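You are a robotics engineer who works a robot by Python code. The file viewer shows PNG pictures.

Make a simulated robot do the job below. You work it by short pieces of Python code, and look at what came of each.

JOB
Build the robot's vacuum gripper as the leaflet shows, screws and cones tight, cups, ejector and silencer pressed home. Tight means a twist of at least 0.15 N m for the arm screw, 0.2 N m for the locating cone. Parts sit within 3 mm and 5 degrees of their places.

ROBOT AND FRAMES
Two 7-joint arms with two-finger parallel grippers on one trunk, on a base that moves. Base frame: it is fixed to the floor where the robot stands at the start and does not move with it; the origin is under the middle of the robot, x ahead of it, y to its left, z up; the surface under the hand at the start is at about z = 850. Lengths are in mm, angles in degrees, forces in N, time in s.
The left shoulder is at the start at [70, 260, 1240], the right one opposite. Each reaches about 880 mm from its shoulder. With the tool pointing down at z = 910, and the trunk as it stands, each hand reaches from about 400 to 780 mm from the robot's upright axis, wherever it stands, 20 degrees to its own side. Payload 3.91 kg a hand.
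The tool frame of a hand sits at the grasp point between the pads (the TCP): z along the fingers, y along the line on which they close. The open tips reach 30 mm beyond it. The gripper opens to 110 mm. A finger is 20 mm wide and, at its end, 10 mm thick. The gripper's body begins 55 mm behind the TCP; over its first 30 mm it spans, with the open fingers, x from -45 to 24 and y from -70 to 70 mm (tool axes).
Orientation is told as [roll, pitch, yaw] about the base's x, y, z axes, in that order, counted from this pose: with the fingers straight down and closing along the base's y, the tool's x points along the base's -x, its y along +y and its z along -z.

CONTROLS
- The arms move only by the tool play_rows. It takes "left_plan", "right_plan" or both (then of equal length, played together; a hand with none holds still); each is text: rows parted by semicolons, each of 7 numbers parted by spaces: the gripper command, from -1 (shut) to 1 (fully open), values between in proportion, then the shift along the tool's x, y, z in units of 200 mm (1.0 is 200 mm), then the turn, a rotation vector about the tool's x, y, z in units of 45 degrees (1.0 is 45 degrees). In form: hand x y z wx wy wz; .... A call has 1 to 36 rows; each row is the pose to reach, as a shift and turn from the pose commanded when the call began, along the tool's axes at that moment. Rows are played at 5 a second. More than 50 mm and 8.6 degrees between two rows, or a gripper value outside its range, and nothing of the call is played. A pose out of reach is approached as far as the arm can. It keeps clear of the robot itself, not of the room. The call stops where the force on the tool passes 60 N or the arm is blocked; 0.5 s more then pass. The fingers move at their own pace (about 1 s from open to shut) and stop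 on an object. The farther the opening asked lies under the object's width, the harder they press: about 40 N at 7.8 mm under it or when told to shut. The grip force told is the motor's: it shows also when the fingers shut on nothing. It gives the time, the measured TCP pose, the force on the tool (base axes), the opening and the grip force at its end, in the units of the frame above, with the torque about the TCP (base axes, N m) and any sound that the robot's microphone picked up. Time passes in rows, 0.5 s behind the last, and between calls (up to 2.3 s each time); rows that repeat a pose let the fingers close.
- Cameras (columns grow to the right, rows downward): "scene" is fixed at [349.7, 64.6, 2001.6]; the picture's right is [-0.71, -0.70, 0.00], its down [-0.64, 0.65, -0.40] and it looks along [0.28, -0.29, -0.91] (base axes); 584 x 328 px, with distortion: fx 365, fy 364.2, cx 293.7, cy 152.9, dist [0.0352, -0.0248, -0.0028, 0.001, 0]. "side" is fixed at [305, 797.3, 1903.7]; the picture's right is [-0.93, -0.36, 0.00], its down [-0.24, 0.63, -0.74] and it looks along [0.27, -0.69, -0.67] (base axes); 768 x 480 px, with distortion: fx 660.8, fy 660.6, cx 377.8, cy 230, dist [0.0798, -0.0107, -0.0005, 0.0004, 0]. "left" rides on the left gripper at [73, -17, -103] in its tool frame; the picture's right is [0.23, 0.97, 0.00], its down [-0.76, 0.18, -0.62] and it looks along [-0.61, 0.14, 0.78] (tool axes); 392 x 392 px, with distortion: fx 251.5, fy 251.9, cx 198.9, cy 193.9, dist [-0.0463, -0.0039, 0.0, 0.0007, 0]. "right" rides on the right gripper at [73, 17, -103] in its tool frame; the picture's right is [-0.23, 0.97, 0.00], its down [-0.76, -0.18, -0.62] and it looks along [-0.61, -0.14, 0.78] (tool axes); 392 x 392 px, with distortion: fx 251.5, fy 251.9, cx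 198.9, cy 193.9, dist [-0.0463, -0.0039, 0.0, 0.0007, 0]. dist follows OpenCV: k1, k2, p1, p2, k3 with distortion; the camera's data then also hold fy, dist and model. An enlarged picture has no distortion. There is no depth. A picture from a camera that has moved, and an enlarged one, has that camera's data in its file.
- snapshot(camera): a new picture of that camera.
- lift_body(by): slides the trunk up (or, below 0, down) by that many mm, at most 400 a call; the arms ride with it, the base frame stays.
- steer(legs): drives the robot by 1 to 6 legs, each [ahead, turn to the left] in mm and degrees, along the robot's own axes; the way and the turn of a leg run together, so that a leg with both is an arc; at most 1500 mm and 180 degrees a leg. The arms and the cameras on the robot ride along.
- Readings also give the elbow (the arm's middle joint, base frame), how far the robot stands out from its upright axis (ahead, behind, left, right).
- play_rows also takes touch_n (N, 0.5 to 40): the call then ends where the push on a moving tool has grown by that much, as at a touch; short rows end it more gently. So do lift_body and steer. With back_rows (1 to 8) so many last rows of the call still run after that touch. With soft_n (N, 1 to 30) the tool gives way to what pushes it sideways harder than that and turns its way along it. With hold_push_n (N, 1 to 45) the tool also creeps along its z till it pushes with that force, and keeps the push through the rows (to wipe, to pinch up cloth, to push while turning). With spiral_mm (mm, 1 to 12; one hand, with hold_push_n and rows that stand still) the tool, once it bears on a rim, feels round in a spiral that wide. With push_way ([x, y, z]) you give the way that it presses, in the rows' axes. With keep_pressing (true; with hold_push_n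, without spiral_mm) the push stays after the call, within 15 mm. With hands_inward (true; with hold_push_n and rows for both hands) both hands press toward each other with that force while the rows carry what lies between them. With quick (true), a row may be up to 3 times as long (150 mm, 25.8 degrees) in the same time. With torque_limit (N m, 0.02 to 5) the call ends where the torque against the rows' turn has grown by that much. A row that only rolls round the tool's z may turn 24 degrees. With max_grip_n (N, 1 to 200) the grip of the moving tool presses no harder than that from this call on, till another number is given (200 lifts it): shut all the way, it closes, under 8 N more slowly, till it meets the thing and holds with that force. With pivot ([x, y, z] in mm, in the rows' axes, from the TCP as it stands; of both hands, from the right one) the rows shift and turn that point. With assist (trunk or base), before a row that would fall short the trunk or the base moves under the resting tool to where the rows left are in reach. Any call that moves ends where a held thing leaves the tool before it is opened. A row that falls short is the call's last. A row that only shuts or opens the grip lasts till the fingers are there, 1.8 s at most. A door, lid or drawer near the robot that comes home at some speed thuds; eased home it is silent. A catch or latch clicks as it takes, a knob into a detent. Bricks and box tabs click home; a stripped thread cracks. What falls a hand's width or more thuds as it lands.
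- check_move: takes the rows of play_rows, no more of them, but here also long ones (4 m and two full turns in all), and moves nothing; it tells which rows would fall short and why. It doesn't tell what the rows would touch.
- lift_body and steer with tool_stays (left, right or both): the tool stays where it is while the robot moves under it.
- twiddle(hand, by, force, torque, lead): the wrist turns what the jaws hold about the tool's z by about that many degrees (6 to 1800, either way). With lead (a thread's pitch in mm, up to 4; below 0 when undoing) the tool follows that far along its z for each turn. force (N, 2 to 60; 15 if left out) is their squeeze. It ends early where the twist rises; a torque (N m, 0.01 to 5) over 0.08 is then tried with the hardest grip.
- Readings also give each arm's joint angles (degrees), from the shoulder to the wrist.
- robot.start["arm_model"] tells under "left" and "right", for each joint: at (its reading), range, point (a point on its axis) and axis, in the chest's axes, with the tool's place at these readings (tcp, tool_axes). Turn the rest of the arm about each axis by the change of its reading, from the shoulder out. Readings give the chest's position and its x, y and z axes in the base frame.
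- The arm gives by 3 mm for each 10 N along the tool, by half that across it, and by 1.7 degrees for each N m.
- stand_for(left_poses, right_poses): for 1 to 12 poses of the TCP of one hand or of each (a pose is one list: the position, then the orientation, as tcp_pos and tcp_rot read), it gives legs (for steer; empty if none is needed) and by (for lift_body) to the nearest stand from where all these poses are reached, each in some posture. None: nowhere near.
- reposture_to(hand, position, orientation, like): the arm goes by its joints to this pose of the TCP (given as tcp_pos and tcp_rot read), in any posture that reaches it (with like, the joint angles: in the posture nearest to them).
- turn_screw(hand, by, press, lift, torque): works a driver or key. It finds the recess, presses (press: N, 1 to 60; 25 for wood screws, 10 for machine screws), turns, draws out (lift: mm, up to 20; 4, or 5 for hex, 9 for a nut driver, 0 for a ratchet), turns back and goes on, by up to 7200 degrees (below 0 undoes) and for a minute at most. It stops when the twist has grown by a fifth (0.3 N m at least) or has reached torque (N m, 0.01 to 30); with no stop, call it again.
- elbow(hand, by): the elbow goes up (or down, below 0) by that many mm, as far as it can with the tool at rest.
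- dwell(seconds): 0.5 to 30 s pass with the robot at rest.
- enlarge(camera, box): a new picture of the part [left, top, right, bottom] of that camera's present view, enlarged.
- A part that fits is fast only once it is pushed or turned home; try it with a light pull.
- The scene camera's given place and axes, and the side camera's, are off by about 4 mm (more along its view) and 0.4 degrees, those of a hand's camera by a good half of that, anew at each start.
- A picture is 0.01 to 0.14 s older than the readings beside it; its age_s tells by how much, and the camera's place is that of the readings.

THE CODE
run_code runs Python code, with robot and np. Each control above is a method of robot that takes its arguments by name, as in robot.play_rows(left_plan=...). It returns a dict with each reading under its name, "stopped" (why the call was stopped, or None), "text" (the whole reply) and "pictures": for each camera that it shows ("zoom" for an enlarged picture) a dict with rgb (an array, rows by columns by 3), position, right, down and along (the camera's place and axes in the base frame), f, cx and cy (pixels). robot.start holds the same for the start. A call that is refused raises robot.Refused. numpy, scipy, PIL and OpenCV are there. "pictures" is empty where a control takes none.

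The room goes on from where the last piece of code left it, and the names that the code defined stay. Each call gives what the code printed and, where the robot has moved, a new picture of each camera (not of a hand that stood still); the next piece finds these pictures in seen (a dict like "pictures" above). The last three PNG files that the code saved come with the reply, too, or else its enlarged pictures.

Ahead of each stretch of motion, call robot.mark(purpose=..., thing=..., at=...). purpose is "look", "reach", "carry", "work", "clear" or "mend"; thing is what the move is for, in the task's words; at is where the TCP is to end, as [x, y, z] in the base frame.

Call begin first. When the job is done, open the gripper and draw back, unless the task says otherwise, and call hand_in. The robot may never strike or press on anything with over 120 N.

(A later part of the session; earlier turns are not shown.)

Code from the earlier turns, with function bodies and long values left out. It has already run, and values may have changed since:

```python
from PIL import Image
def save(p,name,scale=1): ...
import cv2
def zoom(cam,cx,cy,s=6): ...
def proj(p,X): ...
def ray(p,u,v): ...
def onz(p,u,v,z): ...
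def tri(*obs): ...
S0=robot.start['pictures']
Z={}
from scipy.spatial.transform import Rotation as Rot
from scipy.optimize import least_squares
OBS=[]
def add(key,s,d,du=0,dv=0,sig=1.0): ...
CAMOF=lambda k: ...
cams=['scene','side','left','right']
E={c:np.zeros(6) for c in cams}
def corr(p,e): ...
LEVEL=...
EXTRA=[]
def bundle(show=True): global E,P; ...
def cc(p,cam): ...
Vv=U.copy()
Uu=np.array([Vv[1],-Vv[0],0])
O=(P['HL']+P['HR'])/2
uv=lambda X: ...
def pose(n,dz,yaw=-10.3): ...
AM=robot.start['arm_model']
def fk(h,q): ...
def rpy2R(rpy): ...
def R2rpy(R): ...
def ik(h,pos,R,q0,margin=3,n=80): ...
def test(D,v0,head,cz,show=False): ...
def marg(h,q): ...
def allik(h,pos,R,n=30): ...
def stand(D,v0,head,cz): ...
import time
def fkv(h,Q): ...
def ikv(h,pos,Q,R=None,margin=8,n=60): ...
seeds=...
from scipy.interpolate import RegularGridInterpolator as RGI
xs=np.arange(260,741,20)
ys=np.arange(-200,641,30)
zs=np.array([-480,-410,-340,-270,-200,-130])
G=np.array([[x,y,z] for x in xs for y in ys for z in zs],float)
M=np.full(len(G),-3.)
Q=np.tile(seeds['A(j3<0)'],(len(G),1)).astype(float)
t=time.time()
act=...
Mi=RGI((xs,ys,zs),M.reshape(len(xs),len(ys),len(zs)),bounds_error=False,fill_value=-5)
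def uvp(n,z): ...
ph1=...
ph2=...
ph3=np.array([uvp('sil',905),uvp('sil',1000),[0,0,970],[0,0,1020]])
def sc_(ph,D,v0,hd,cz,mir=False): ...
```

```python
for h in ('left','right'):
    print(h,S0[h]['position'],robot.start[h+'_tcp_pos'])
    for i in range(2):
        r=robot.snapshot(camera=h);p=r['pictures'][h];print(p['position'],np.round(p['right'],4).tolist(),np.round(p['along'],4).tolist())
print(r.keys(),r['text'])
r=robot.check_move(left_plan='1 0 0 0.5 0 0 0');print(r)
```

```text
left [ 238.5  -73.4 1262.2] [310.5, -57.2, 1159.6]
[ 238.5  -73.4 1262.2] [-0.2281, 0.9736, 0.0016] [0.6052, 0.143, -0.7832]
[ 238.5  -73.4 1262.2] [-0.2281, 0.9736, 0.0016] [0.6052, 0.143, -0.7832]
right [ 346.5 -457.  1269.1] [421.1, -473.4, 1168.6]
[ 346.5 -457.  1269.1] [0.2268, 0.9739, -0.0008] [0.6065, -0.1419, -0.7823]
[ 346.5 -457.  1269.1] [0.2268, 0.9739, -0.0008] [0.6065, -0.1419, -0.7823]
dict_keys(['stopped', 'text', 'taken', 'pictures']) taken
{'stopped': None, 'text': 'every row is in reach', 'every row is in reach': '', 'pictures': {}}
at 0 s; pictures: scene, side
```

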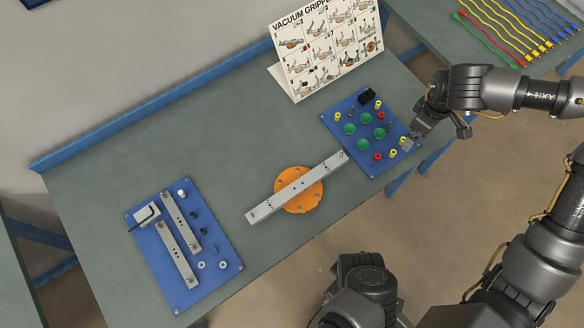

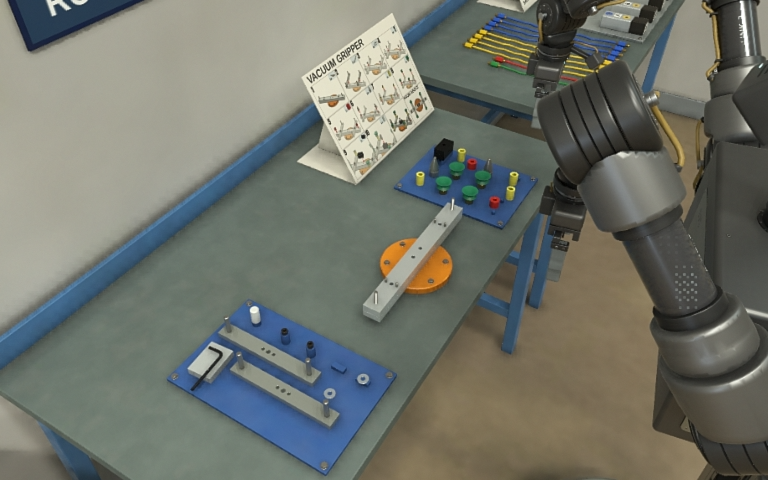

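```python
LOG=[]
def rec(r):
    global last
    last=r;LOG.append({k:v for k,v in r.items() if k!='pictures'});return r
robot.mark(purpose='reach',thing='arm',at=[726,197,950])
r=rec(robot.steer(legs=[[98,-30.4]]));print(r['text'])
r=rec(robot.lift_body(by=60));print(r['text'])
```

```text
time_s: 2.6
left_tcp_pos: [333.2, -230.5, 1160.5]
left_tcp_rot: [0.0, 0.0, -30.1]
left_contact_force: [0.0, 0.1, 0.0]
left_wrist_torque: [0.0, -0.01, 0.01]
left_opening: 110.1
left_gripper_force: 0.0
left_joint angles: [142.1, -8.2, -103.4, 116.6, -44.8, 35.9, -136.4]
left_elbow: [442.9, -25.6, 1527.8]
right_tcp_pos: [217.8, -645.1, 1168.0]
right_tcp_rot: [0.0, -0.1, -30.1]
right_contact_force: [0.2, -0.2, -0.1]
right_wrist_torque: [0.01, -0.01, 0.0]
right_opening: 110.2
right_gripper_force: 0.0
right_joint angles: [-17.1, 135.9, 12.4, 112.6, -60.8, 35.3, 134.4]
right_elbow: [-11.2, -563.1, 1495.3]
trunk travel left (down, up): [-750.0, 190.0]
robot x, y, heading: [90.3, -23.7, -30.2]
stands out: [474.0, 284.0, 325.0, 600.0]
chest position: [93.5, -25.0, 1241.5]
chest axes: [[0.8648, -0.502, 0.0], [0.502, 0.8648, -0.0001], [0.0001, 0.0001, 1.0]]
time_s: 3.9
left_tcp_pos: [333.2, -230.4, 1218.9]
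left_tcp_rot: [0.1, 0.1, -30.1]
left_contact_force: [0.8, -0.2, 1.0]
left_wrist_torque: [-0.01, -0.04, -0.01]
left_opening: 110.1
left_gripper_force: 0.0
left_joint angles: [142.0, -8.3, -103.5, 116.7, -44.7, 35.7, -136.3]
left_elbow: [441.0, -25.0, 1586.3]
right_tcp_pos: [220.2, -645.9, 1226.8]
right_tcp_rot: [0.1, 0.0, -30.1]
right_contact_force: [0.7, -1.1, -0.4]
right_wrist_torque: [0.01, 0.02, 0.02]
right_opening: 110.2
right_gripper_force: 0.0
right_joint angles: [-17.2, 135.9, 12.4, 112.8, -60.7, 35.2, 134.5]
right_elbow: [-8.7, -565.4, 1553.7]
trunk travel left (down, up): [-810.0, 130.0]
robot x, y, heading: [90.3, -23.6, -30.2]
stands out: [475.0, 284.0, 324.0, 602.0]
chest position: [93.3, -25.8, 1300.7]
chest axes: [[0.8648, -0.5021, -0.0005], [0.5021, 0.8648, 0.0006], [0.0002, -0.0008, 1.0]]
at 4 s; pictures: scene, right, left, side
```

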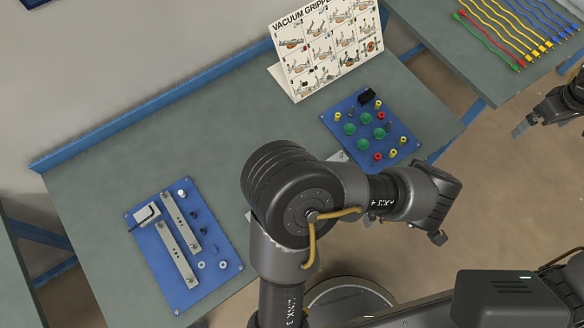

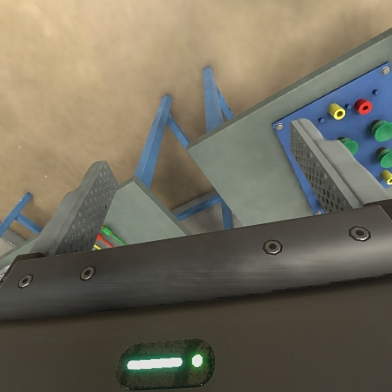

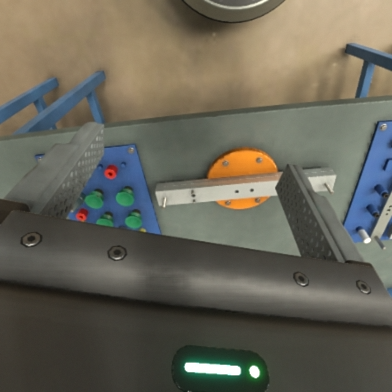

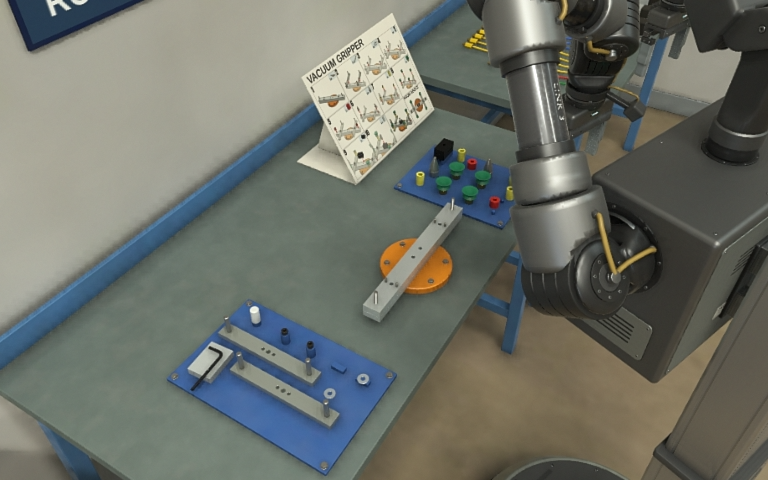

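```python
from scipy.ndimage import map_coordinates, gaussian_filter
from scipy.optimize import minimize
from PIL import ImageDraw
cur={}
def view(cam):
    cur[cam]=robot.snapshot(camera=cam)['pictures'][cam];return cur[cam]
nz=[0]
def look(cam,X,size=40,s=None):
    p=cc(cur[cam],cam);X=np.asarray(X,float);u,v=proj(p,X);d=(X-p['position'])@p['along']
    W=p['rgb'].shape[0]
    if s is None: s=float(np.clip(W/(size*p['f']/d),1.2,6))
    z=zoom(cam,u,v,s);nz[0]+=1;k={'side':'s','scene':'c','left':'l','right':'r'}[cam]+'_%d'%nz[0];Z[k]=z;return k
def pic(k): return cc(Z[k],CAMOF(k))
def ortho(p,X,size=40,ppm=10,ax=None):
    a,b=(Vv,Uu) if ax is None else ax
    n=int(size*ppm);g=(np.arange(n)-n/2+.5)/ppm;gx,gy=np.meshgrid(g,g)
    W=np.asarray(X,float)-gx[...,None]*a-gy[...,None]*b   # picture right = -v, down = -u
    q=proj(p,W).astype(np.float32)-0.5
    return cv2.remap(np.asarray(p['rgb']),q[...,0],q[...,1],cv2.INTER_CUBIC)
def fitc(p,X,r,search=3,dr=0.5,arc=None,sign=0):
    im=np.asarray(p['rgb']).astype(float);X=np.asarray(X,float)
    im=gaussian_filter(im,(0.7,0.7,0))
    th=np.linspace(0,2*np.pi,72,endpoint=False) if arc is None else np.radians(np.linspace(*arc,48))
    D=np.stack([np.cos(th),np.sin(th),0*th],1)
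    ppm=p['f']/((X-p['position'])@p['along']);w=max(0.15,1.0/ppm)
    def smp(W):
        q=proj(p,W)-0.5;return np.stack([map_coordinates(im[...,c],[q[...,1],q[...,0]],order=1,mode='nearest') for c in range(3)],-1)
    def score(c):
        c=np.atleast_2d(c);C=X+np.concatenate([c[:,:2],0*c[:,:1]],1)
        a=smp(C[:,None]+(c[:,2,None,None]+w)*D);b=smp(C[:,None]+(c[:,2,None,None]-w)*D)
        g=np.linalg.norm(a-b,axis=-1) if sign==0 else np.maximum(sign*(a-b).mean(-1),0)
        return np.sqrt(g+1).mean(-1)
    st=max(w*.8,search/14);g=np.arange(-search,search+1e-6,st)
    c=np.array([[x,y,rr] for x in g for y in g for rr in np.linspace(r-dr,r+dr,5 if dr>0 else 1)]);c0=c[score(c).argmax()]
    o=minimize(lambda c:-score(c)[0]+max(0,abs(c[2]-r)-dr)*5,c0,method='Nelder-Mead',options=dict(xatol=.01,fatol=1e-4,initial_simplex=c0+np.vstack([np.zeros(3),np.eye(3)*.15])))
    return X+[o.x[0],o.x[1],0],o.x[2],-o.fun
TILES=[]
def tile(p,X,r,label='',size=None,Xp=None):
    size=size or max(16,3.2*r);ppm=260/size;im=Image.fromarray(ortho(p,X,size,ppm));d=ImageDraw.Draw(im);n=im.width/2
    for a in range(0,360,30): d.arc([n-r*ppm,n-r*ppm,n+r*ppm,n+r*ppm],a,a+10,fill=(255,0,255))
    d.text((2,2),label,fill=(255,255,0));TILES.append(im.resize((260,260)))
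def flush(name='a.png',cols=5):
    if not TILES:return
    n=len(TILES);cols=min(cols,n);im=Image.new('RGB',(260*cols,260*((n+cols-1)//cols)))
    for i,t in enumerate(TILES): im.paste(t,(260*(i%cols),260*(i//cols)))
    im.save(name);TILES.clear()
RAD={'EL':4.3,'ER':4.3,'HL':4.3,'HR':4.3,'A1h':4.7,'A2h':4.7,'A1hf':3.5,'A1hn':3.5,'A2hf':3.5,'A2hn':3.5,'W1':4.3,'W2':4.3,'S1':6.5,'S2':6.5}
for n in 'Y1 Y2 Y3 Y4'.split():RAD[n]=9
for n in 'R1 R2'.split():RAD[n]=11
for n in 'C1 C2 C3 C4'.split():RAD[n]=18
def meas(cam,names,keep=True,search=3,dr=.6,k=None):
    out={}
    for n in names:
        kk=k or look(cam,P[n],size=RAD[n]*2+20);p=pic(kk);X,r,s=fitc(p,P[n],RAD[n],search,dr)
        tile(p,X,r,n);out[n]=X
        print(n,'d',(X-P[n])[:2],'r %.2f s %.1f'%(r,s))
        if keep: OBS.append((kk,n,*proj(p,X),1.0))
    return out
view('left');view('right')
meas('left',['EL','ER','HR','R2','C4','C3'],keep=False);meas('right',['R2','Y4','C4'],keep=False)
meas('side',['EL','HL','HR','A1h','A1hf','W2'],keep=False) if view('side') else 0
flush()
print(cur['left']['position'],cur['right']['position'])
```

```text
EL d [ 1.99 -1.21] r 4.36 s 10.5
ER d [ 2.01 -1.36] r 4.35 s 10.0
HR d [ 2.14 -1.47] r 4.30 s 9.0
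R2 d [ 1.65 -2.01] r 11.63 s 7.3
C4 d [ 0.41 -2.98] r 18.60 s 3.8
C3 d [ 0.6  -3.52] r 18.60 s 3.9
R2 d [1.32 0.23] r 11.71 s 7.4
Y4 d [1.49 0.26] r 9.89 s 9.3
C4 d [ 1.37 -1.41] r 18.60 s 3.6
EL d [-0.3   0.18] r 4.36 s 9.1
HL d [-0.33  0.33] r 4.36 s 8.5
HR d [-0.3  0.3] r 4.37 s 9.5
A1h d [-0.24  0.39] r 4.52 s 8.7
A1hf d [-0.38  0.5 ] r 3.40 s 9.0
W2 d [-0.22  0.43] r 4.51 s 10.1
[ 262.4 -209.7 1321.6] [ 164.  -594.5 1327.9]
at 4 s; pictures: a.png
```

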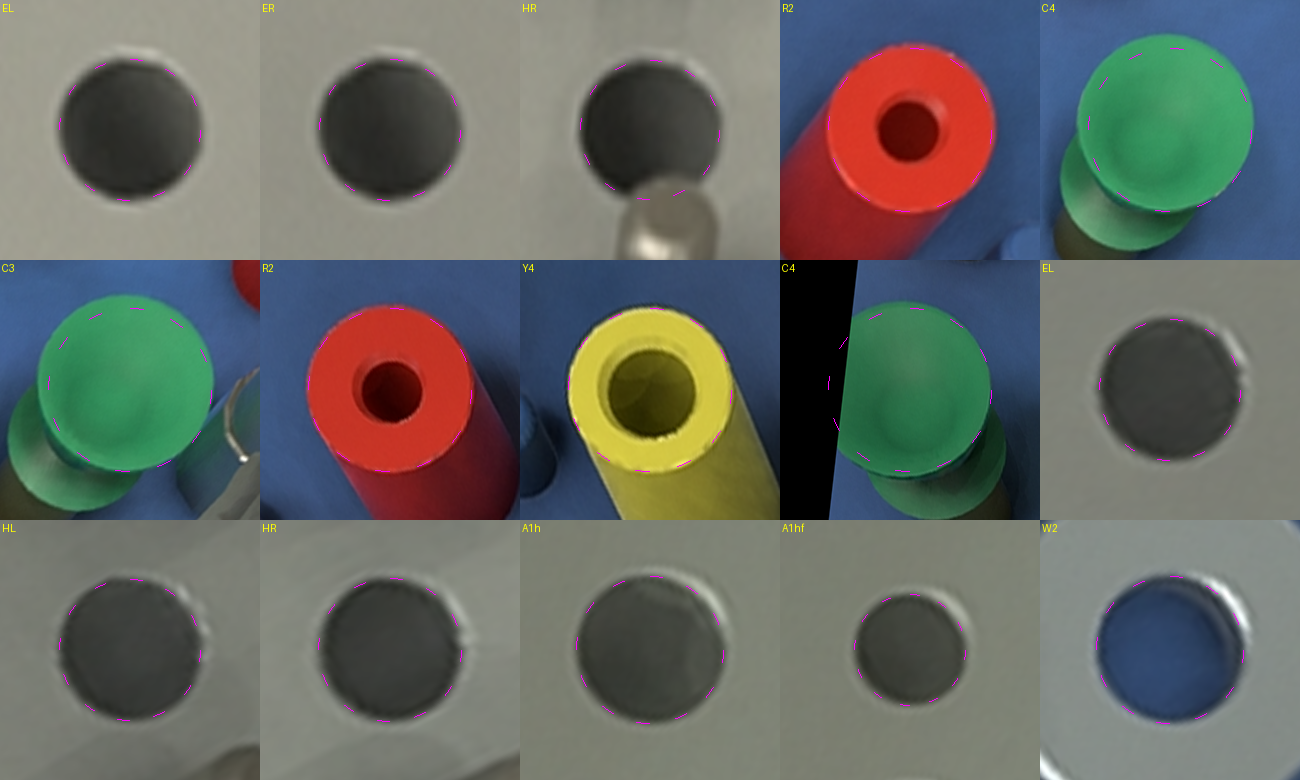

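```python
for n in 'Y1 Y2 Y3 Y4'.split():RAD[n]=9.9
for n in 'R1 R2'.split():RAD[n]=11.9
for n in 'C1 C2 C3 C4'.split():RAD[n]=20
RAD.update(A1h=4.5,A2h=4.5,W1=4.5,W2=4.5,A1hf=3.4,A1hn=3.4,A2hf=3.4,A2hn=3.4,EL=4.35,ER=4.35,HL=4.35,HR=4.35)
meas('left',['EL','ER','HR','R2','C4','C3']);meas('right',['R2','Y4']);TILES.clear()
# nominal camera in the tool frame
def camtool(h):
    s=-1 if h=='left' else 1
    acc=[]
    for rr,pp in [(robot.start,S0[h]),(LOG[-1],cur[h])]:
        Rt=rpy2R(rr[h+'_tcp_rot']);acc.append(Rt.T@np.array([pp['right'],pp['down'],pp['along']]).T)
    print(h,np.round(np.mean(acc,0),4).tolist())
camtool('left');camtool('right')
CT={}
for h,s in (('left',-1),('right',1)):
    pos=np.array([73,17*s,-103.]);al=np.array([-0.6057,-0.1415*s,0.783]);al/=np.linalg.norm(al);rt=np.cross([0,0,-1.],al);rt/=np.linalg.norm(rt);rt*=np.sign(rt[1]);dn=np.cross(al,rt)
    CT[h]=(pos,np.array([rt,dn,al]).T);print(CT[h][1].round(4).tolist())
def intool(p,h):
    q=dict(p);q['position']=CT[h][0];q['right'],q['down'],q['along']=CT[h][1].T;return corr(q,E[h])
def plane(p,o,a,b,wa,wb,ppm):
    ga=(np.arange(int(wa*ppm))+.5)/ppm;gb=(np.arange(int(wb*ppm))+.5)/ppm;gx,gy=np.meshgrid(ga,gb)
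    W=np.asarray(o,float)+gx[...,None]*np.asarray(a,float)+gy[...,None]*np.asarray(b,float)
    q=proj(p,W).astype(np.float32)-.5;return cv2.remap(np.asarray(p['rgb']),q[...,0],q[...,1],cv2.INTER_CUBIC)
def grid(im,a0,b0,ppm,st=10,sa=1,sb=1):
    im=Image.fromarray(im);d=ImageDraw.Draw(im)
    for i in range(0,int(im.width/ppm)+1,st): 
        d.text((i*ppm+2,2),'%g'%(a0+sa*i),fill=(255,255,0))
        for j in range(0,int(im.height/ppm)+1,st): d.line([i*ppm-3,j*ppm,i*ppm+3,j*ppm],fill=(255,0,255));d.line([i*ppm,j*ppm-3,i*ppm,j*ppm+3],fill=(255,0,255))
    for j in range(st,int(im.height/ppm)+1,st): d.text((2,j*ppm+2),'%g'%(b0+sb*j),fill=(255,255,0))
    return np.array(im)
fa=intool(zoom('left',325,215,3),'left');fb=intool(zoom('left',60,170,3),'left')
i1=grid(plane(fa,[10,40,-40],[0,1,0],[0,0,1],50,80,8),40,-40,8);i2=grid(plane(fa,[-20,55,-40],[1,0,0],[0,0,1],40,80,8),-20,-40,8)
i3=grid(plane(fb,[10,-90,-40],[0,1,0],[0,0,1],50,80,8),-90,-40,8);i4=grid(plane(fb,[-20,-55,-40],[1,0,0],[0,0,1],40,80,8),-20,-40,8)
Image.fromarray(np.clip(np.hstack([i1,i2,i3,i4])*1.5,0,255).astype(np.uint8)).save('a.png')
```

```text
EL d [ 1.99 -1.21] r 4.36 s 10.3
ER d [ 2.02 -1.37] r 4.35 s 9.9
HR d [ 2.14 -1.47] r 4.30 s 8.3
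R2 d [ 1.79 -2.15] r 12.07 s 8.5
C4 d [ 2.19 -2.31] r 20.14 s 6.9
C3 d [ 2.28 -2.83] r 20.15 s 6.9
R2 d [1.44 0.2 ] r 12.01 s 8.6
Y4 d [1.45 0.24] r 10.02 s 10.9
left [[0.2274, -0.7616, -0.6069], [0.9738, 0.1773, 0.1424], [-0.0009, -0.6234, 0.782]]
right [[-0.2263, -0.7624, -0.6062], [0.974, -0.1769, -0.1412], [0.0004, -0.6225, 0.7826]]
[[0.2275, -0.7625, -0.6057], [0.9738, 0.1781, 0.1415], [0.0, -0.622, 0.783]]
[[-0.2275, -0.7625, -0.6057], [0.9738, -0.1781, -0.1415], [0.0, -0.622, 0.783]]
at 4 s; pictures: a.png
```

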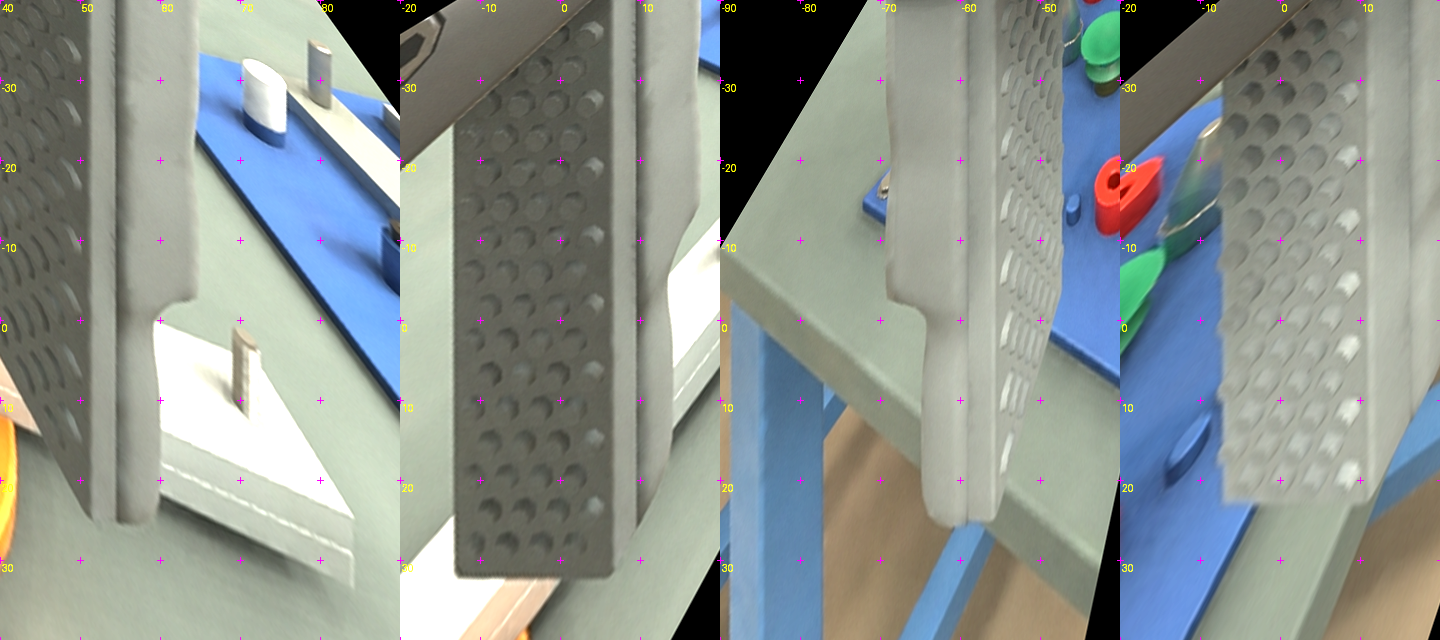

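```python
FING=[]
def addf(h,p,Y,items):
    raw=p
    for kind,x,z in items:
        u,v=proj(p,[x,Y,z]);FING.append((h,(u-p['cx'])/p['f'],(v-p['cy'])/p['f'],Y,kind))
addf('left',fa,55,[('xm',-13.25,-20),('xm',-13.1,28),('xp',6.6,-30),('xp',6.7,28),('tip',-10,32.1),('tip',3,32.2)])
addf('left',fb,-55,[('xm',-7.25,-25),('xm',-7.15,20),('xp',10.9,-25),('xp',10.9,20),('tip',-3,22.9),('tip',8,22.8)])
ga=intool(zoom('right',335,170,3),'right');gb=intool(zoom('right',70,212,3),'right')
i1=grid(plane(ga,[10,40,-40],[0,1,0],[0,0,1],50,80,8),40,-40,8);i2=grid(plane(ga,[-20,55,-40],[1,0,0],[0,0,1],40,80,8),-20,-40,8)
i3=grid(plane(gb,[10,-90,-40],[0,1,0],[0,0,1],50,80,8),-90,-40,8);i4=grid(plane(gb,[-20,-55,-40],[1,0,0],[0,0,1],40,80,8),-20,-40,8)
Image.fromarray(np.clip(np.hstack([i1,i2,i3,i4])*1.5,0,255).astype(np.uint8)).save('a.png')
print(fa['position'],ga['position'])
```

```text
[  74.12  -18.28 -103.05] [  73.31   17.68 -104.6 ]
at 4 s; pictures: a.png
```

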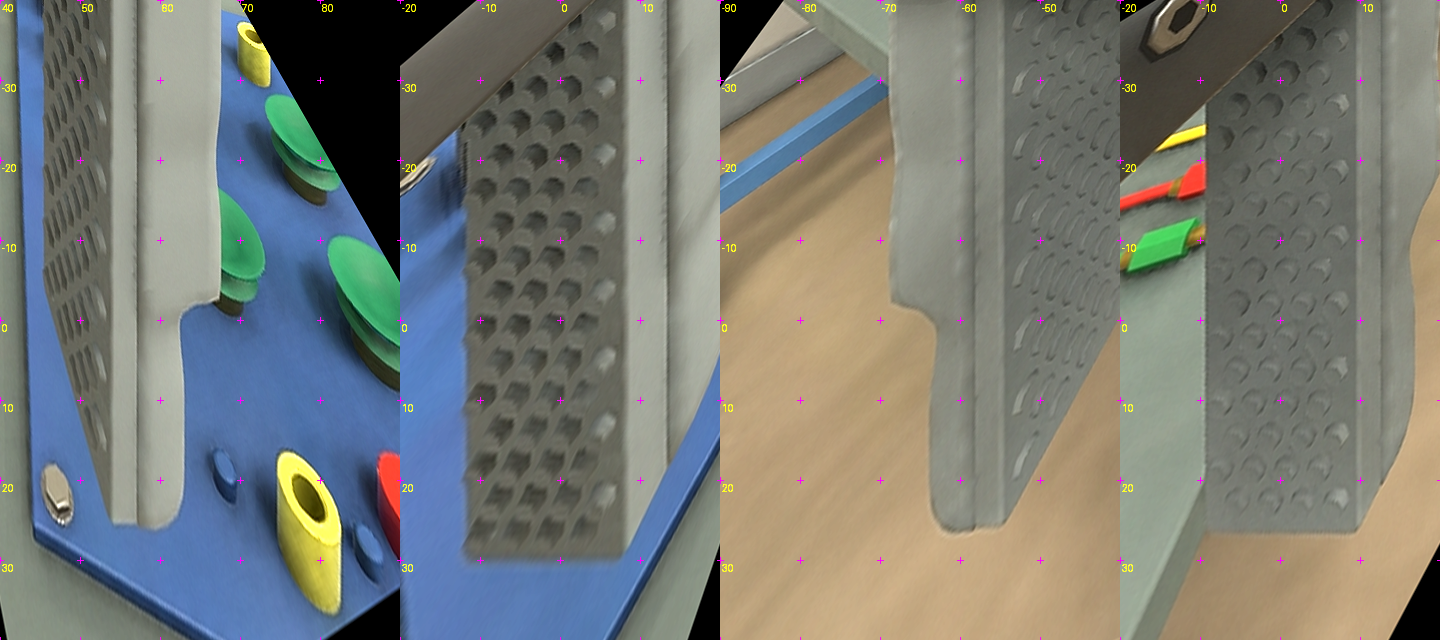

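```python
addf('right',ga,55,[('xm',-11.9,-15),('xm',-11.8,25),('xp',8.0,-25),('xp',8.1,25),('tip',-8,29.9),('tip',4,29.9)])
addf('right',gb,-55,[('xm',-9.25,-20),('xm',-9.35,20),('xp',9.6,-25),('xp',9.5,20),('tip',-6,26.6),('tip',6,26.6)])
from scipy.sparse import lil_matrix
PE={}
def pkey(k): return tuple(np.round(Z[k]['position'],1))
def bundle(show=True):
    global P,E,PE,FW
    cnt={}
    for o in OBS: cnt.setdefault(o[1],set()).add(o[0])
    names=sorted(cnt);ix={n:i for i,n in enumerate(names)}
    X0=np.array([P[n] for n in names])
    hk=[o[0] for o in OBS];poses=sorted(set(pkey(k) for k in hk if k[0] in 'lr'));pi={p:i for i,p in enumerate(poses)}
    ci=np.array([cams.index(CAMOF(k)) for k in hk]);pj=np.array([pi[pkey(k)] if k[0] in 'lr' else -1 for k in hk]);xi=np.array([ix[o[1]] for o in OBS])
    C0=np.array([Z[k]['position'] for k in hk]);Rs=np.array([[Z[k]['right'],Z[k]['down'],Z[k]['along']] for k in hk]).transpose(0,2,1)
    u_,_,vt=np.linalg.svd(Rs);Rs=u_@vt
    f=np.array([Z[k]['f'] for k in hk]);m=np.array([[(o[2]-Z[o[0]]['cx']),(o[3]-Z[o[0]]['cy'])] for o in OBS])/f[:,None];sg=np.array([o[4] for o in OBS])
    dist=np.linalg.norm(X0[xi]-C0,axis=1);sig=np.maximum(0.5*sg/f,0.12*sg/dist)
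    n0=26+6*len(poses)
    def res(x,parts=False):
        e=x[:24].reshape(4,6);w,zt=x[24:26];pe=np.vstack([x[26:n0].reshape(-1,6),np.zeros(6)]);X=x[n0:].reshape(-1,3);r=[]
        ee=e[ci]+pe[pj];d=np.einsum('nji,nj->ni',Rs,X[xi]-C0)-ee[:,:3]
        d=Rot.from_rotvec(-np.radians(ee[:,3:])).apply(d);rr=(d[:,:2]/d[:,2:]-m)/sig[:,None];r.append(rr.ravel())
        fr=[]
        cs={h:(CT[h][0]+CT[h][1]@e[cams.index(h),:3],CT[h][1]@Rot.from_rotvec(np.radians(e[cams.index(h),3:])).as_matrix()) for h in CT}
        for h,a,b,Y,kind in FING:
            o,R=cs[h];dd=R@[a,b,1];q=o+dd*(Y-o[1])/dd[1]
            fr.append({'xm':q[0]+w,'xp':q[0]-w,'tip':q[2]-zt}[kind]/0.5)
        r.append(fr);r.append([(w-9.5),(zt-30)/0.5])
        if parts: return rr,np.array(fr)
        for i in range(4): r.append(e[i]/(np.array([3,3,5,.3,.3,.3])*(1 if i<2 else .6)))
        r.append((pe[:-1]/np.array([PS,PS,PS,.05,.05,.05])).ravel())
        for g in LEVEL:
            zz=X[[ix[n] for n in g if n in ix],2];r.append((zz-zz.mean())/0.2)
        for n,ax,val,s in EXTRA: r.append([(X[ix[n],ax]-val)/s])
        return np.concatenate(r)
    x0=np.concatenate([np.concatenate([E[c] for c in cams]),[9.5,30],np.concatenate([PE.get(p,np.zeros(6)) for p in poses]),X0.ravel()])
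    s=least_squares(res,x0,loss='soft_l1',f_scale=2,max_nfev=40)
    E={c:s.x[6*i:6*i+6] for i,c in enumerate(cams)};P.update(zip(names,s.x[n0:].reshape(-1,3)));PE=dict(zip(poses,s.x[26:n0].reshape(-1,6)));FW=s.x[24:26]
    if show:
        print(E,'w,zt',FW);rr,fr=res(s.x,True);print('rms',np.sqrt((rr**2).mean()),'bad',[(OBS[i][0],OBS[i][1],rr[i]) for i in np.where(abs(rr).max(1)>4)[0]],'finger',np.sqrt((fr**2).mean()))
        for p in poses: print(p,PE[p])
    frame()
def frame():
    global Vv,Uu,O,YAW
    a=(P['TL']-P['TR'])+(P['HL']-P['HR']);a[2]=0;Vv=a/np.linalg.norm(a);Uu=np.array([Vv[1],-Vv[0],0]);O=(P['HL']+P['HR'])/2;YAW=np.degrees(np.arctan2(Uu[1],Uu[0]))
PS=0.8
bundle();print(O,YAW,P['A1h'],P['A2h'],P['W2'])
print({h:intool(cur[h],h)['position'] for h in CT})
```

```text
{'scene': array([ 0.17,  2.1 , -0.89, -0.01, -0.19,  0.19]), 'side': array([-2.24,  2.76, -1.35,  0.22,  0.02,  0.04]), 'left': array([ 0.89, -2.28, -0.77,  0.21,  0.11, -0.11]), 'right': array([ 0.99, -1.22, -0.37, -0.14,  0.09, -0.08])} w,zt [ 9.61 29.82]
rms 0.5350794879451755 bad [] finger 0.2593728056880803
(np.float64(164.0), np.float64(-594.5), np.float64(1327.9)) [-0.3  -0.32  0.03  0.01 -0.01 -0.01]
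(np.float64(238.5), np.float64(-73.4), np.float64(1262.2)) [-0.52  0.64  0.05 -0.02 -0.   -0.02]
(np.float64(262.4), np.float64(-209.7), np.float64(1321.6)) [-0.28 -0.88  0.4   0.03  0.    0.01]
(np.float64(346.5), np.float64(-457.0), np.float64(1269.1)) [ 0.35  0.68 -0.59 -0.03  0.01  0.01]
[ 604.2  -208.85  893.47] -10.203562448998932 [793.31 129.8  865.36] [725.43 198.55 865.37] [646.15 167.54 855.71]
{'left': array([  75.41,  -16.65, -102.18]), 'right': array([  73.93,   18.23, -102.53])}
at 4 s; pictures: none, as the robot has not moved
```

```python
from scipy.spatial.transform import Slerp
def Ryaw(y): return rpy2R([0,0,y])
def picpose(h,p=None):
    p=p or view(h);Rc=np.array([p['right'],p['down'],p['along']]).T;u_,_,vt=np.linalg.svd(Rc);Rt=(u_@vt)@CT[h][1].T
    return np.asarray(p['position'])-Rt@CT[h][0],Rt
CMD={};GR={'left':110.,'right':110.}
def sync(h):
    a,Ra=picpose(h);b=np.array(last[h+'_tcp_pos']);Rb=rpy2R(last[h+'_tcp_rot'])
    CMD[h]=((a+b)/2,Rot.from_matrix([Ra,Rb]).mean().as_matrix())
def rows(h,poses):
    p0,Rz=CMD[h];out=[];prev=np.zeros(3)
    for p,R,g in poses:
        d=Rz.T@(p-p0)/200;w=Rot.from_matrix(Rz.T@R).as_rotvec()
        n=np.linalg.norm(w)
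        if n>1e-6:
            alt=w*(1-2*np.pi/n)
            if np.linalg.norm(alt-prev)<np.linalg.norm(w-prev): w=alt
        prev=w;w=np.degrees(w)/45
        out.append('%.4f %.5f %.5f %.5f %.5f %.5f %.5f'%(np.clip(g/55-1,-1,1),*d,*w))
    return '; '.join(out)
def yawof(R): return R2rpy(R)[2]
def curve(pts,rad=45):
    pts=[np.asarray(p,float) for p in pts];out=[pts[0]]
    for i in range(1,len(pts)-1):
        a,b,c=pts[i-1:i+2];la,lc=np.linalg.norm(b-a),np.linalg.norm(c-b)
        ra=min(rad,la*(0.5 if i>1 else 0.45));rc=min(rad*1.5 if la<lc else rad,lc*(0.5 if i<len(pts)-2 else 0.45))
        if la>lc: ra=min(rad*1.5,la*.5)
        s=b+(a-b)/la*ra;e=b+(c-b)/lc*rc
        out+=[(1-t)**2*s+2*t*(1-t)*b+t*t*e for t in np.linspace(0,1,14)]
    out.append(pts[-1]);out=np.array(out);s=np.concatenate([[0],np.cumsum(np.linalg.norm(np.diff(out,axis=0),axis=1))])
    return out,s
def path(h,pts,dyaw=0,g=None,R1=None,vmax=44,rspan=(0,1),gspan=(0,.8),n=None,rad=45):
    p0,Rz=CMD[h];C,s=curve([p0]+list(pts),rad);L=s[-1];g0=GR[h];g=g0 if g is None else g
    Ry=Rot.from_euler('z',dyaw,degrees=True).as_matrix()@Rz
    if R1 is None: R1=Ry
    rest=Rot.from_matrix(R1@Ry.T).as_rotvec()
    def ease(t,a=.25):
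        t=np.clip(t,0,1);v=1/(1-a)
        return np.where(t<a,v*t*t/(2*a),np.where(t>1-a,1-v*(1-t)**2/(2*a),v*(t-a/2)))
    for N in ([n] if n else range(2,37)):
        t=np.arange(1,N+1)/N;e=ease(t);er=ease((t-rspan[0])/(rspan[1]-rspan[0]),.15)
        if np.diff(np.r_[0,e]).max()*L<=vmax and np.diff(np.r_[0,er]).max()*(abs(dyaw)+np.degrees(np.linalg.norm(rest)))<=8.3: break
    eg=np.clip((t-gspan[0])/(gspan[1]-gspan[0]),0,1)
    return [(np.array([np.interp(a*L,s,C[:,k]) for k in range(3)]),Rot.from_rotvec(rest*b).as_matrix()@Rot.from_euler('z',dyaw*b,degrees=True).as_matrix()@Rz,g0+(g-g0)*c) for a,b,c in zip(e,er,eg)]
def chk(h,poses): 
    t=robot.check_move(**{h+'_plan':rows(h,poses)})['text'];return t
HIST=[]
def brief(r,h):
    print('t',r['time_s'],'pos',r[h+'_tcp_pos'],'rot',r[h+'_tcp_rot'],'F',r[h+'_contact_force'],'T',r[h+'_wrist_torque'],'open',r[h+'_opening'],'grip',r[h+'_gripper_force'],'q',r[h+'_joint angles'],'STOP' if r['stopped'] else '',r['stopped'] or '')
    known=('time_s','left_tcp','right_tcp','left_con','right_con','left_wr','right_wr','left_op','right_op','left_gr','right_gr','left_jo','right_jo','left_el','right_el','trunk tr','robot x','stands out','chest ')
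    ex=[l for l in r['text'].split('\n') if l and not l.startswith(known)]
    if ex: print('   >>',ex)
def play(h,poses,check=True,resync=False,**kw):
    if check:
        t=chk(h,poses)
        if 'every row is in reach' not in t: raise RuntimeError(t)
    r=rec(robot.play_rows(**{h+'_plan':rows(h,poses)},**kw));GR[h]=poses[-1][2]
    brief(r,h)
    if r['stopped'] or resync: sync(h)
    else:
        CMD[h]=(poses[-1][0].copy(),poses[-1][1].copy());a,Ra=picpose(h)
        HIST.append((h,CMD[h][0].copy(),a,np.array(r[h+'_tcp_pos'])))
        print('   pic-cmd',a-CMD[h][0],'read-cmd',np.array(r[h+'_tcp_pos'])-CMD[h][0],'rot',np.degrees(Rot.from_matrix(Ra@CMD[h][1].T).as_rotvec()))
    return r
def ayaw(a):
    d=P[a+'fs']-P[a+'ns'];return np.degrees(np.arctan2(d[1],d[0]))
sync('left');sync('right');print(CMD['left'][0],yawof(CMD['left'][1]),ayaw('A1'),ayaw('A2'))
y1=ayaw('A2')+180
tg=np.r_[P['A2h'][:2],945]
pl=path('left',[tg+[0,0,70],tg],dyaw=y1-yawof(CMD['left'][1]),R1=Ryaw(y1),g=44,rad=80)
print(len(pl),chk('left',pl))
```

```text
[ 333.8  -230.9  1218.84] -30.074593820982265 -10.651499237577193 -10.619662280432415
29 every row is in reach
at 4 s; pictures: scene, side
```

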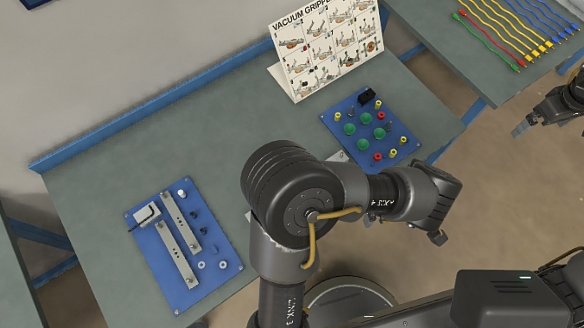

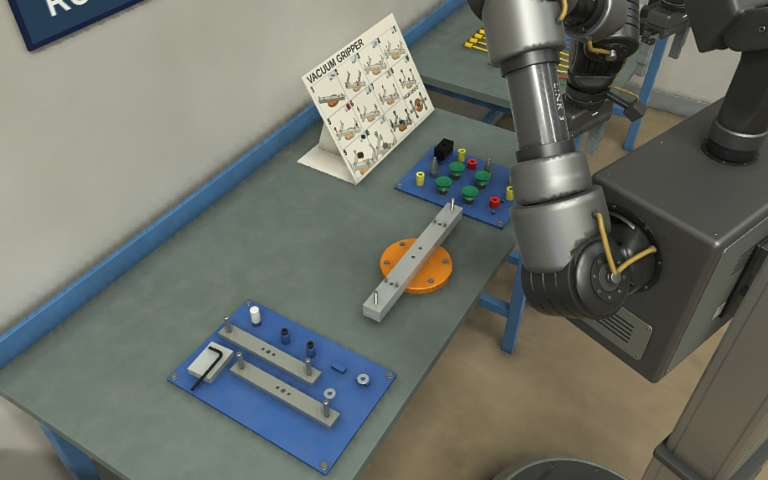

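```python
robot.mark(purpose='reach',thing='arm',at=[float(tg[0]),float(tg[1]),886])
r=play('left',pl)
o=meas('left',['A2h','A2hf','A2hn','A1h','W2'],keep=False);flush()
```

```text
t 10.2 pos [725.1, 196.8, 946.0] rot [0.1, 0.0, 169.3] F [0.6, 0.3, 0.7] T [-0.01, 0.02, 0.03] open 43.8 grip 0.1 q [99.0, 67.4, -122.7, 100.8, -65.2, -1.1, -38.3]  
   >> ["left joints allow a turn about the tool's z of: [130.0, -210.0]"]
   pic-cmd [-0.64  1.33  0.28] read-cmd [-0.33 -1.75  1.  ] rot [-0.13 -0.1  -0.05]
A2h d [ 2.18 -2.16] r 5.10 s 1.4
A2hf d [ 1.52 -0.22] r 2.83 s 1.6
A2hn d [-0.44  1.25] r 3.97 s 1.4
A1h d [3.04 2.1 ] r 3.92 s 3.0
W2 d [1.93 0.21] r 3.90 s 4.8
at 10 s; pictures: scene, left, side, a.png
```

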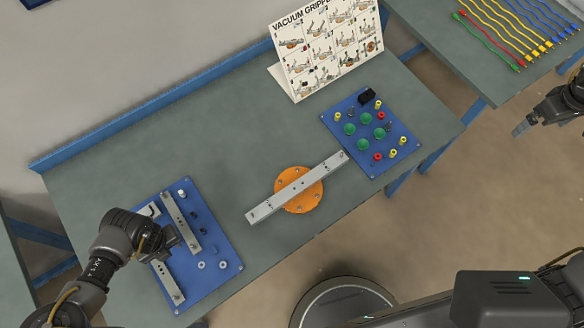

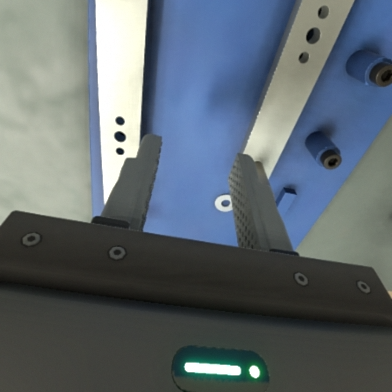

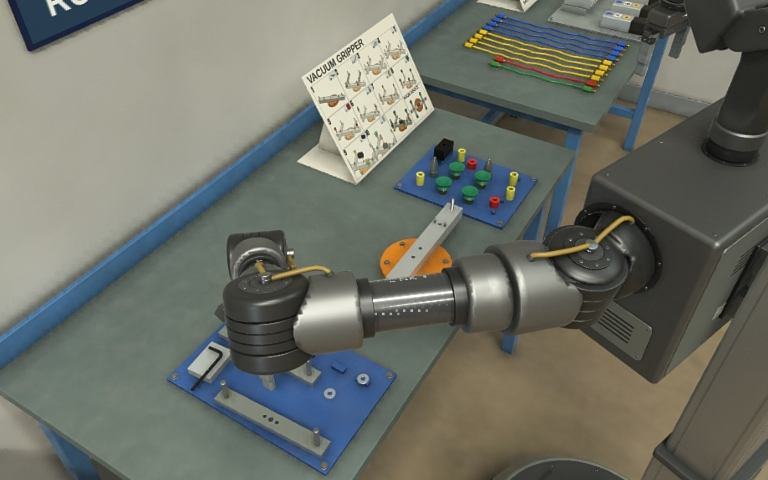

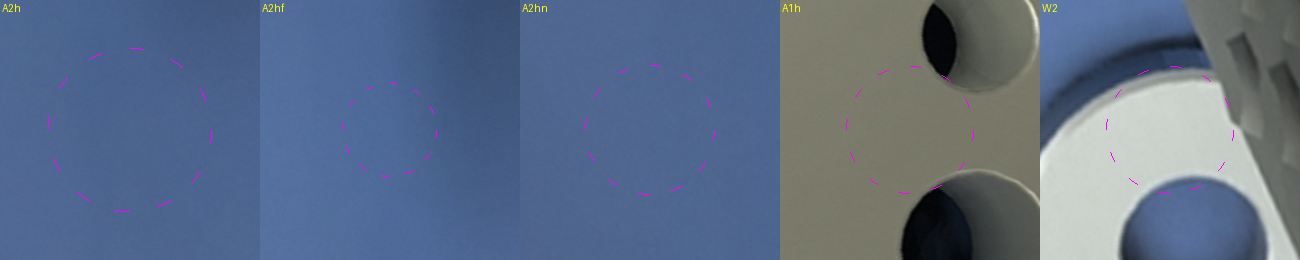

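```python
print(last['text'])
view('side');view('scene')
a=zoom('side',285,410,4);b=zoom('scene',180,255,3)
save(a,'b.png',1.5);save(b,'c.png',2)
meas('scene',['W1','W2','S1','S2','HL','EL'],keep=False);meas('side',['W1','W2'],keep=False);flush()
```

```text
time_s: 10.2
left_tcp_pos: [725.1, 196.8, 946.0]
left_tcp_rot: [0.1, 0.0, 169.3]
left_contact_force: [0.6, 0.3, 0.7]
left_wrist_torque: [-0.01, 0.02, 0.03]
left_opening: 43.8
left_gripper_force: 0.1
left_joint angles: [99.0, 67.4, -122.7, 100.8, -65.2, -1.1, -38.3]
left_elbow: [604.1, 374.8, 1309.6]
right_tcp_pos: [218.8, -646.1, 1227.6]
right_tcp_rot: [0.0, -0.1, -30.1]
right_contact_force: [0.3, -1.0, -0.1]
right_wrist_torque: [-0.02, -0.01, 0.03]
right_opening: 110.2
right_gripper_force: 0.2
right_joint angles: [-17.1, 135.9, 12.3, 112.6, -60.8, 35.3, 134.4]
right_elbow: [-10.9, -565.0, 1557.0]
left joints allow a turn about the tool's z of: [130.0, -210.0]
trunk travel left (down, up): [-810.0, 130.0]
robot x, y, heading: [90.3, -23.6, -30.2]
stands out: [524.0, 284.0, 675.0, 601.0]
chest position: [94.1, -24.8, 1300.5]
chest axes: [[0.8648, -0.5021, -0.0002], [0.5021, 0.8648, 0.0001], [0.0002, -0.0002, 1.0]]
W1 d [0.04 0.06] r 4.63 s 11.7
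W2 d [-0.03  0.07] r 4.66 s 11.6
S1 d [-0.15 -0.23] r 6.53 s 6.5
S2 d [-0.09 -0.01] r 6.55 s 6.1
HL d [-0.31  0.2 ] r 4.39 s 10.7
EL d [-0.27  0.12] r 4.37 s 10.8
W1 d [-0.03  0.33] r 4.49 s 10.0
W2 d [-0.21  0.43] r 4.50 s 10.5
at 10 s; pictures: b.png, c.png, a.png
```

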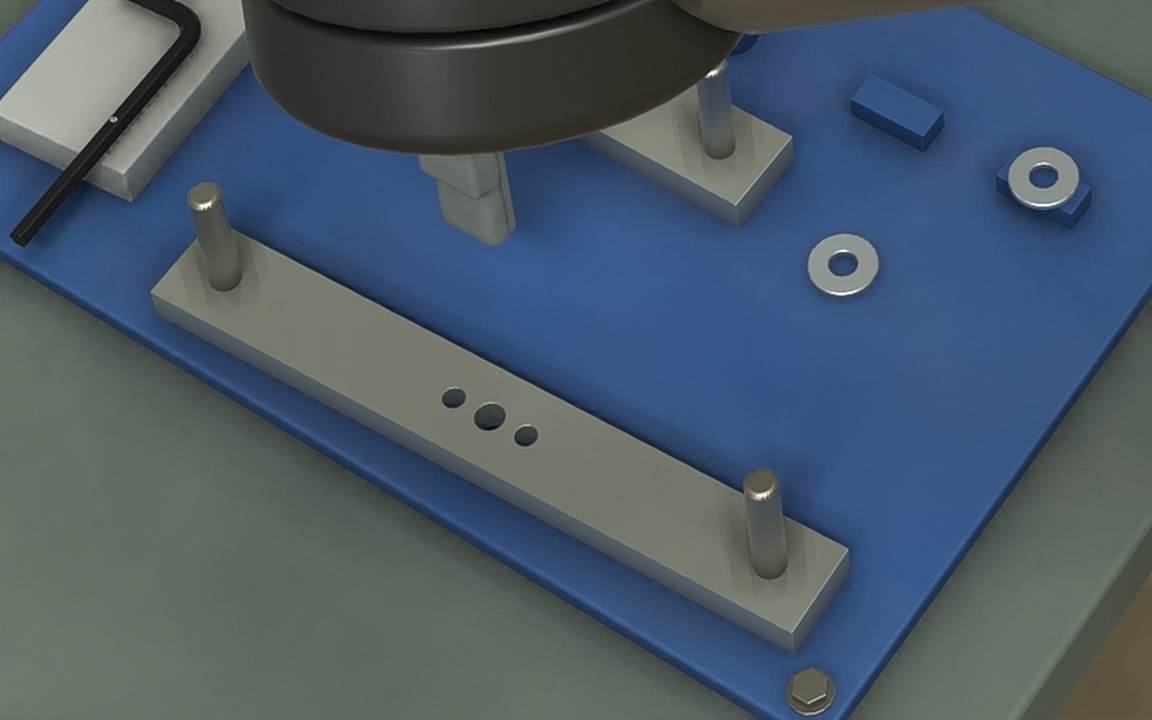

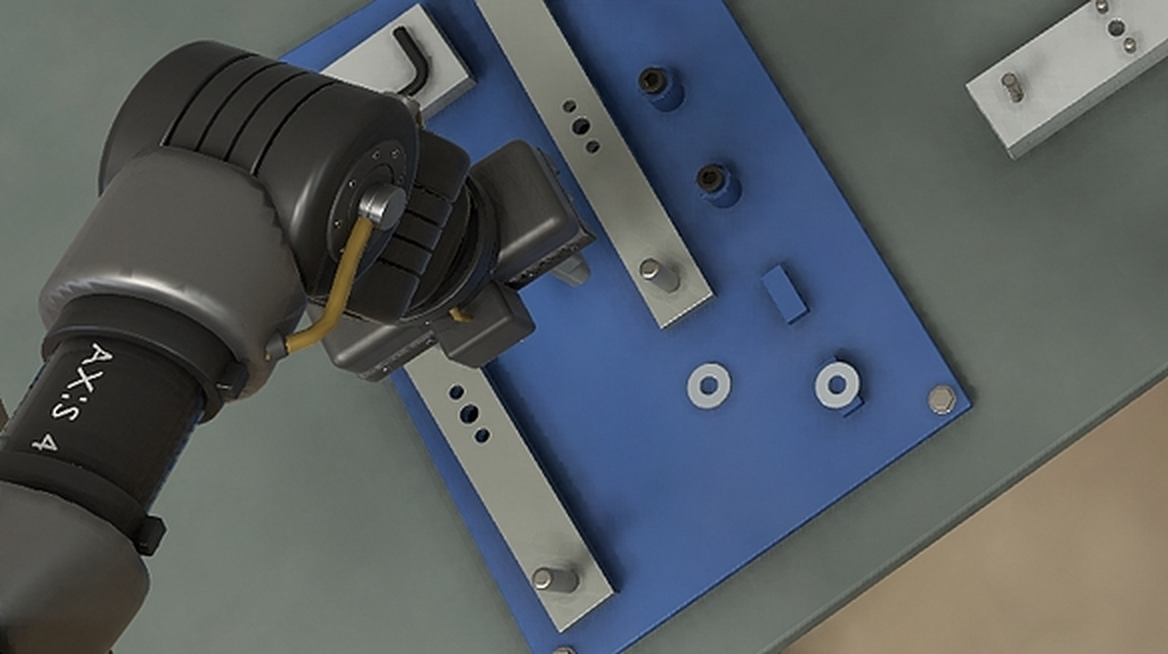

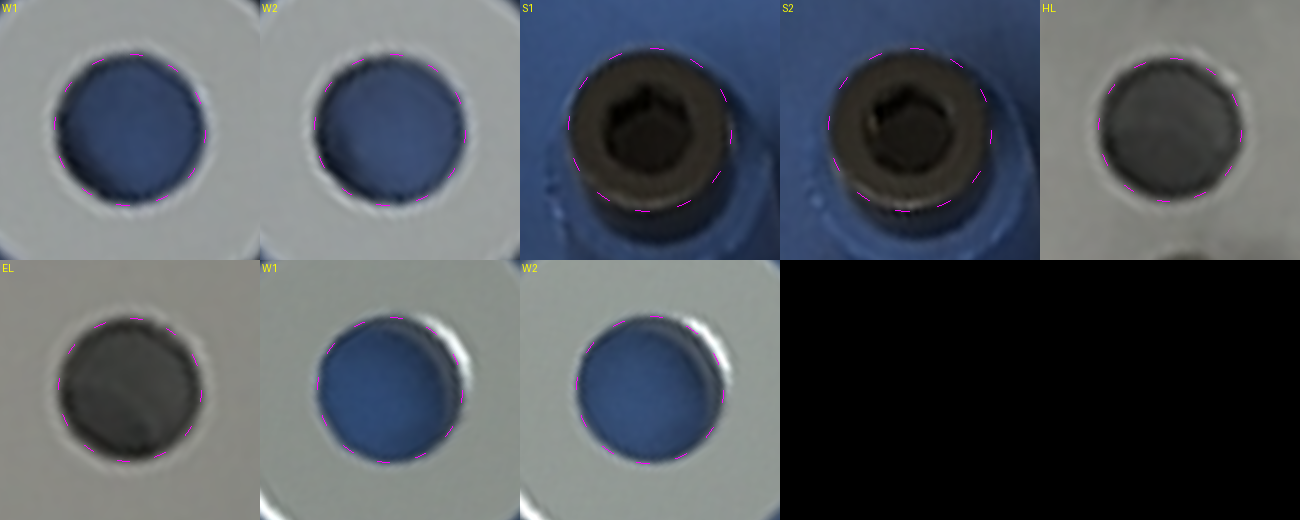

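```python
old=[n for n in list(P) if n.startswith('A2')]
for n in old: P['o'+n]=P[n].copy()
OBS[:]=[(o[0],'o'+o[1],*o[2:]) if o[1].startswith('A2') else o for o in OBS]
for g in LEVEL: g+=['o'+n for n in g if n.startswith('A2')]
Z['sA']=a;Z['cA']=b
sa=cc(a,'side')
for n,(u_,v_) in dict(A2h=(489,416),A2hf=(454,397),A2hn=(526,435),A2nr=(849,550),A2nl=(792,630),A2fl=(151,293)).items(): P[n]=onz(sa,u_/1.5,v_/1.5,P['A1h'][2])
for n,(u_,v_) in dict(A2fs=(204,191),A2ns=(762,481)).items(): P[n]=onz(sa,u_/1.5,v_/1.5,P['A1fs'][2])
print(P['A2h'],P['A2h']-P['oA2h'],ayaw('A2'))
view('left')
meas('side',['A2h','A2hf','A2hn'],search=2);meas('scene',['A2h','A2hf','A2hn','A1h','A1hf','A1hn'],search=2)
sv={n:P[n].copy() for n in P}
for n in ['A2h','A2hf','A2hn','A1h','A1hf','A1hn','W2','S1','S2']: P[n]=P[n]-5*Uu-1.5*Vv
meas('left',['A2h','A2hf','A2hn','A1h','A1hf','A1hn','W2','S2'],search=4,keep=False);flush(cols=6);P.update(sv)
```

```text
[718.68 259.41 865.36] [-6.75 60.87 -0.01] -8.190278003783204
A2h d [-0.43  0.24] r 4.54 s 9.0
A2hf d [-0.22  0.39] r 3.38 s 9.1
A2hn d [-0.22  0.38] r 3.39 s 9.3
A2h d [-0.31 -0.04] r 4.54 s 12.5
A2hf d [-0.18  0.16] r 3.38 s 12.5
A2hn d [-0.12  0.07] r 3.39 s 12.2
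A1h d [-0.17  0.11] r 4.54 s 11.0
A1hf d [-0.35  0.28] r 3.40 s 10.7
A1hn d [-0.17  0.15] r 3.40 s 10.4
A2h d [-0.48  1.26] r 4.74 s 12.8
A2hf d [-0.2   1.35] r 3.60 s 12.6
A2hn d [-0.34  1.35] r 3.57 s 12.6
A1h d [ 0.33 -0.03] r 4.61 s 9.5
A1hf d [0.33 0.03] r 3.48 s 8.5
A1hn d [0.14 0.03] r 3.50 s 8.2
W2 d [-0.42  0.65] r 4.54 s 11.1
S2 d [0.09 0.25] r 6.45 s 7.7
at 10 s; pictures: a.png
```

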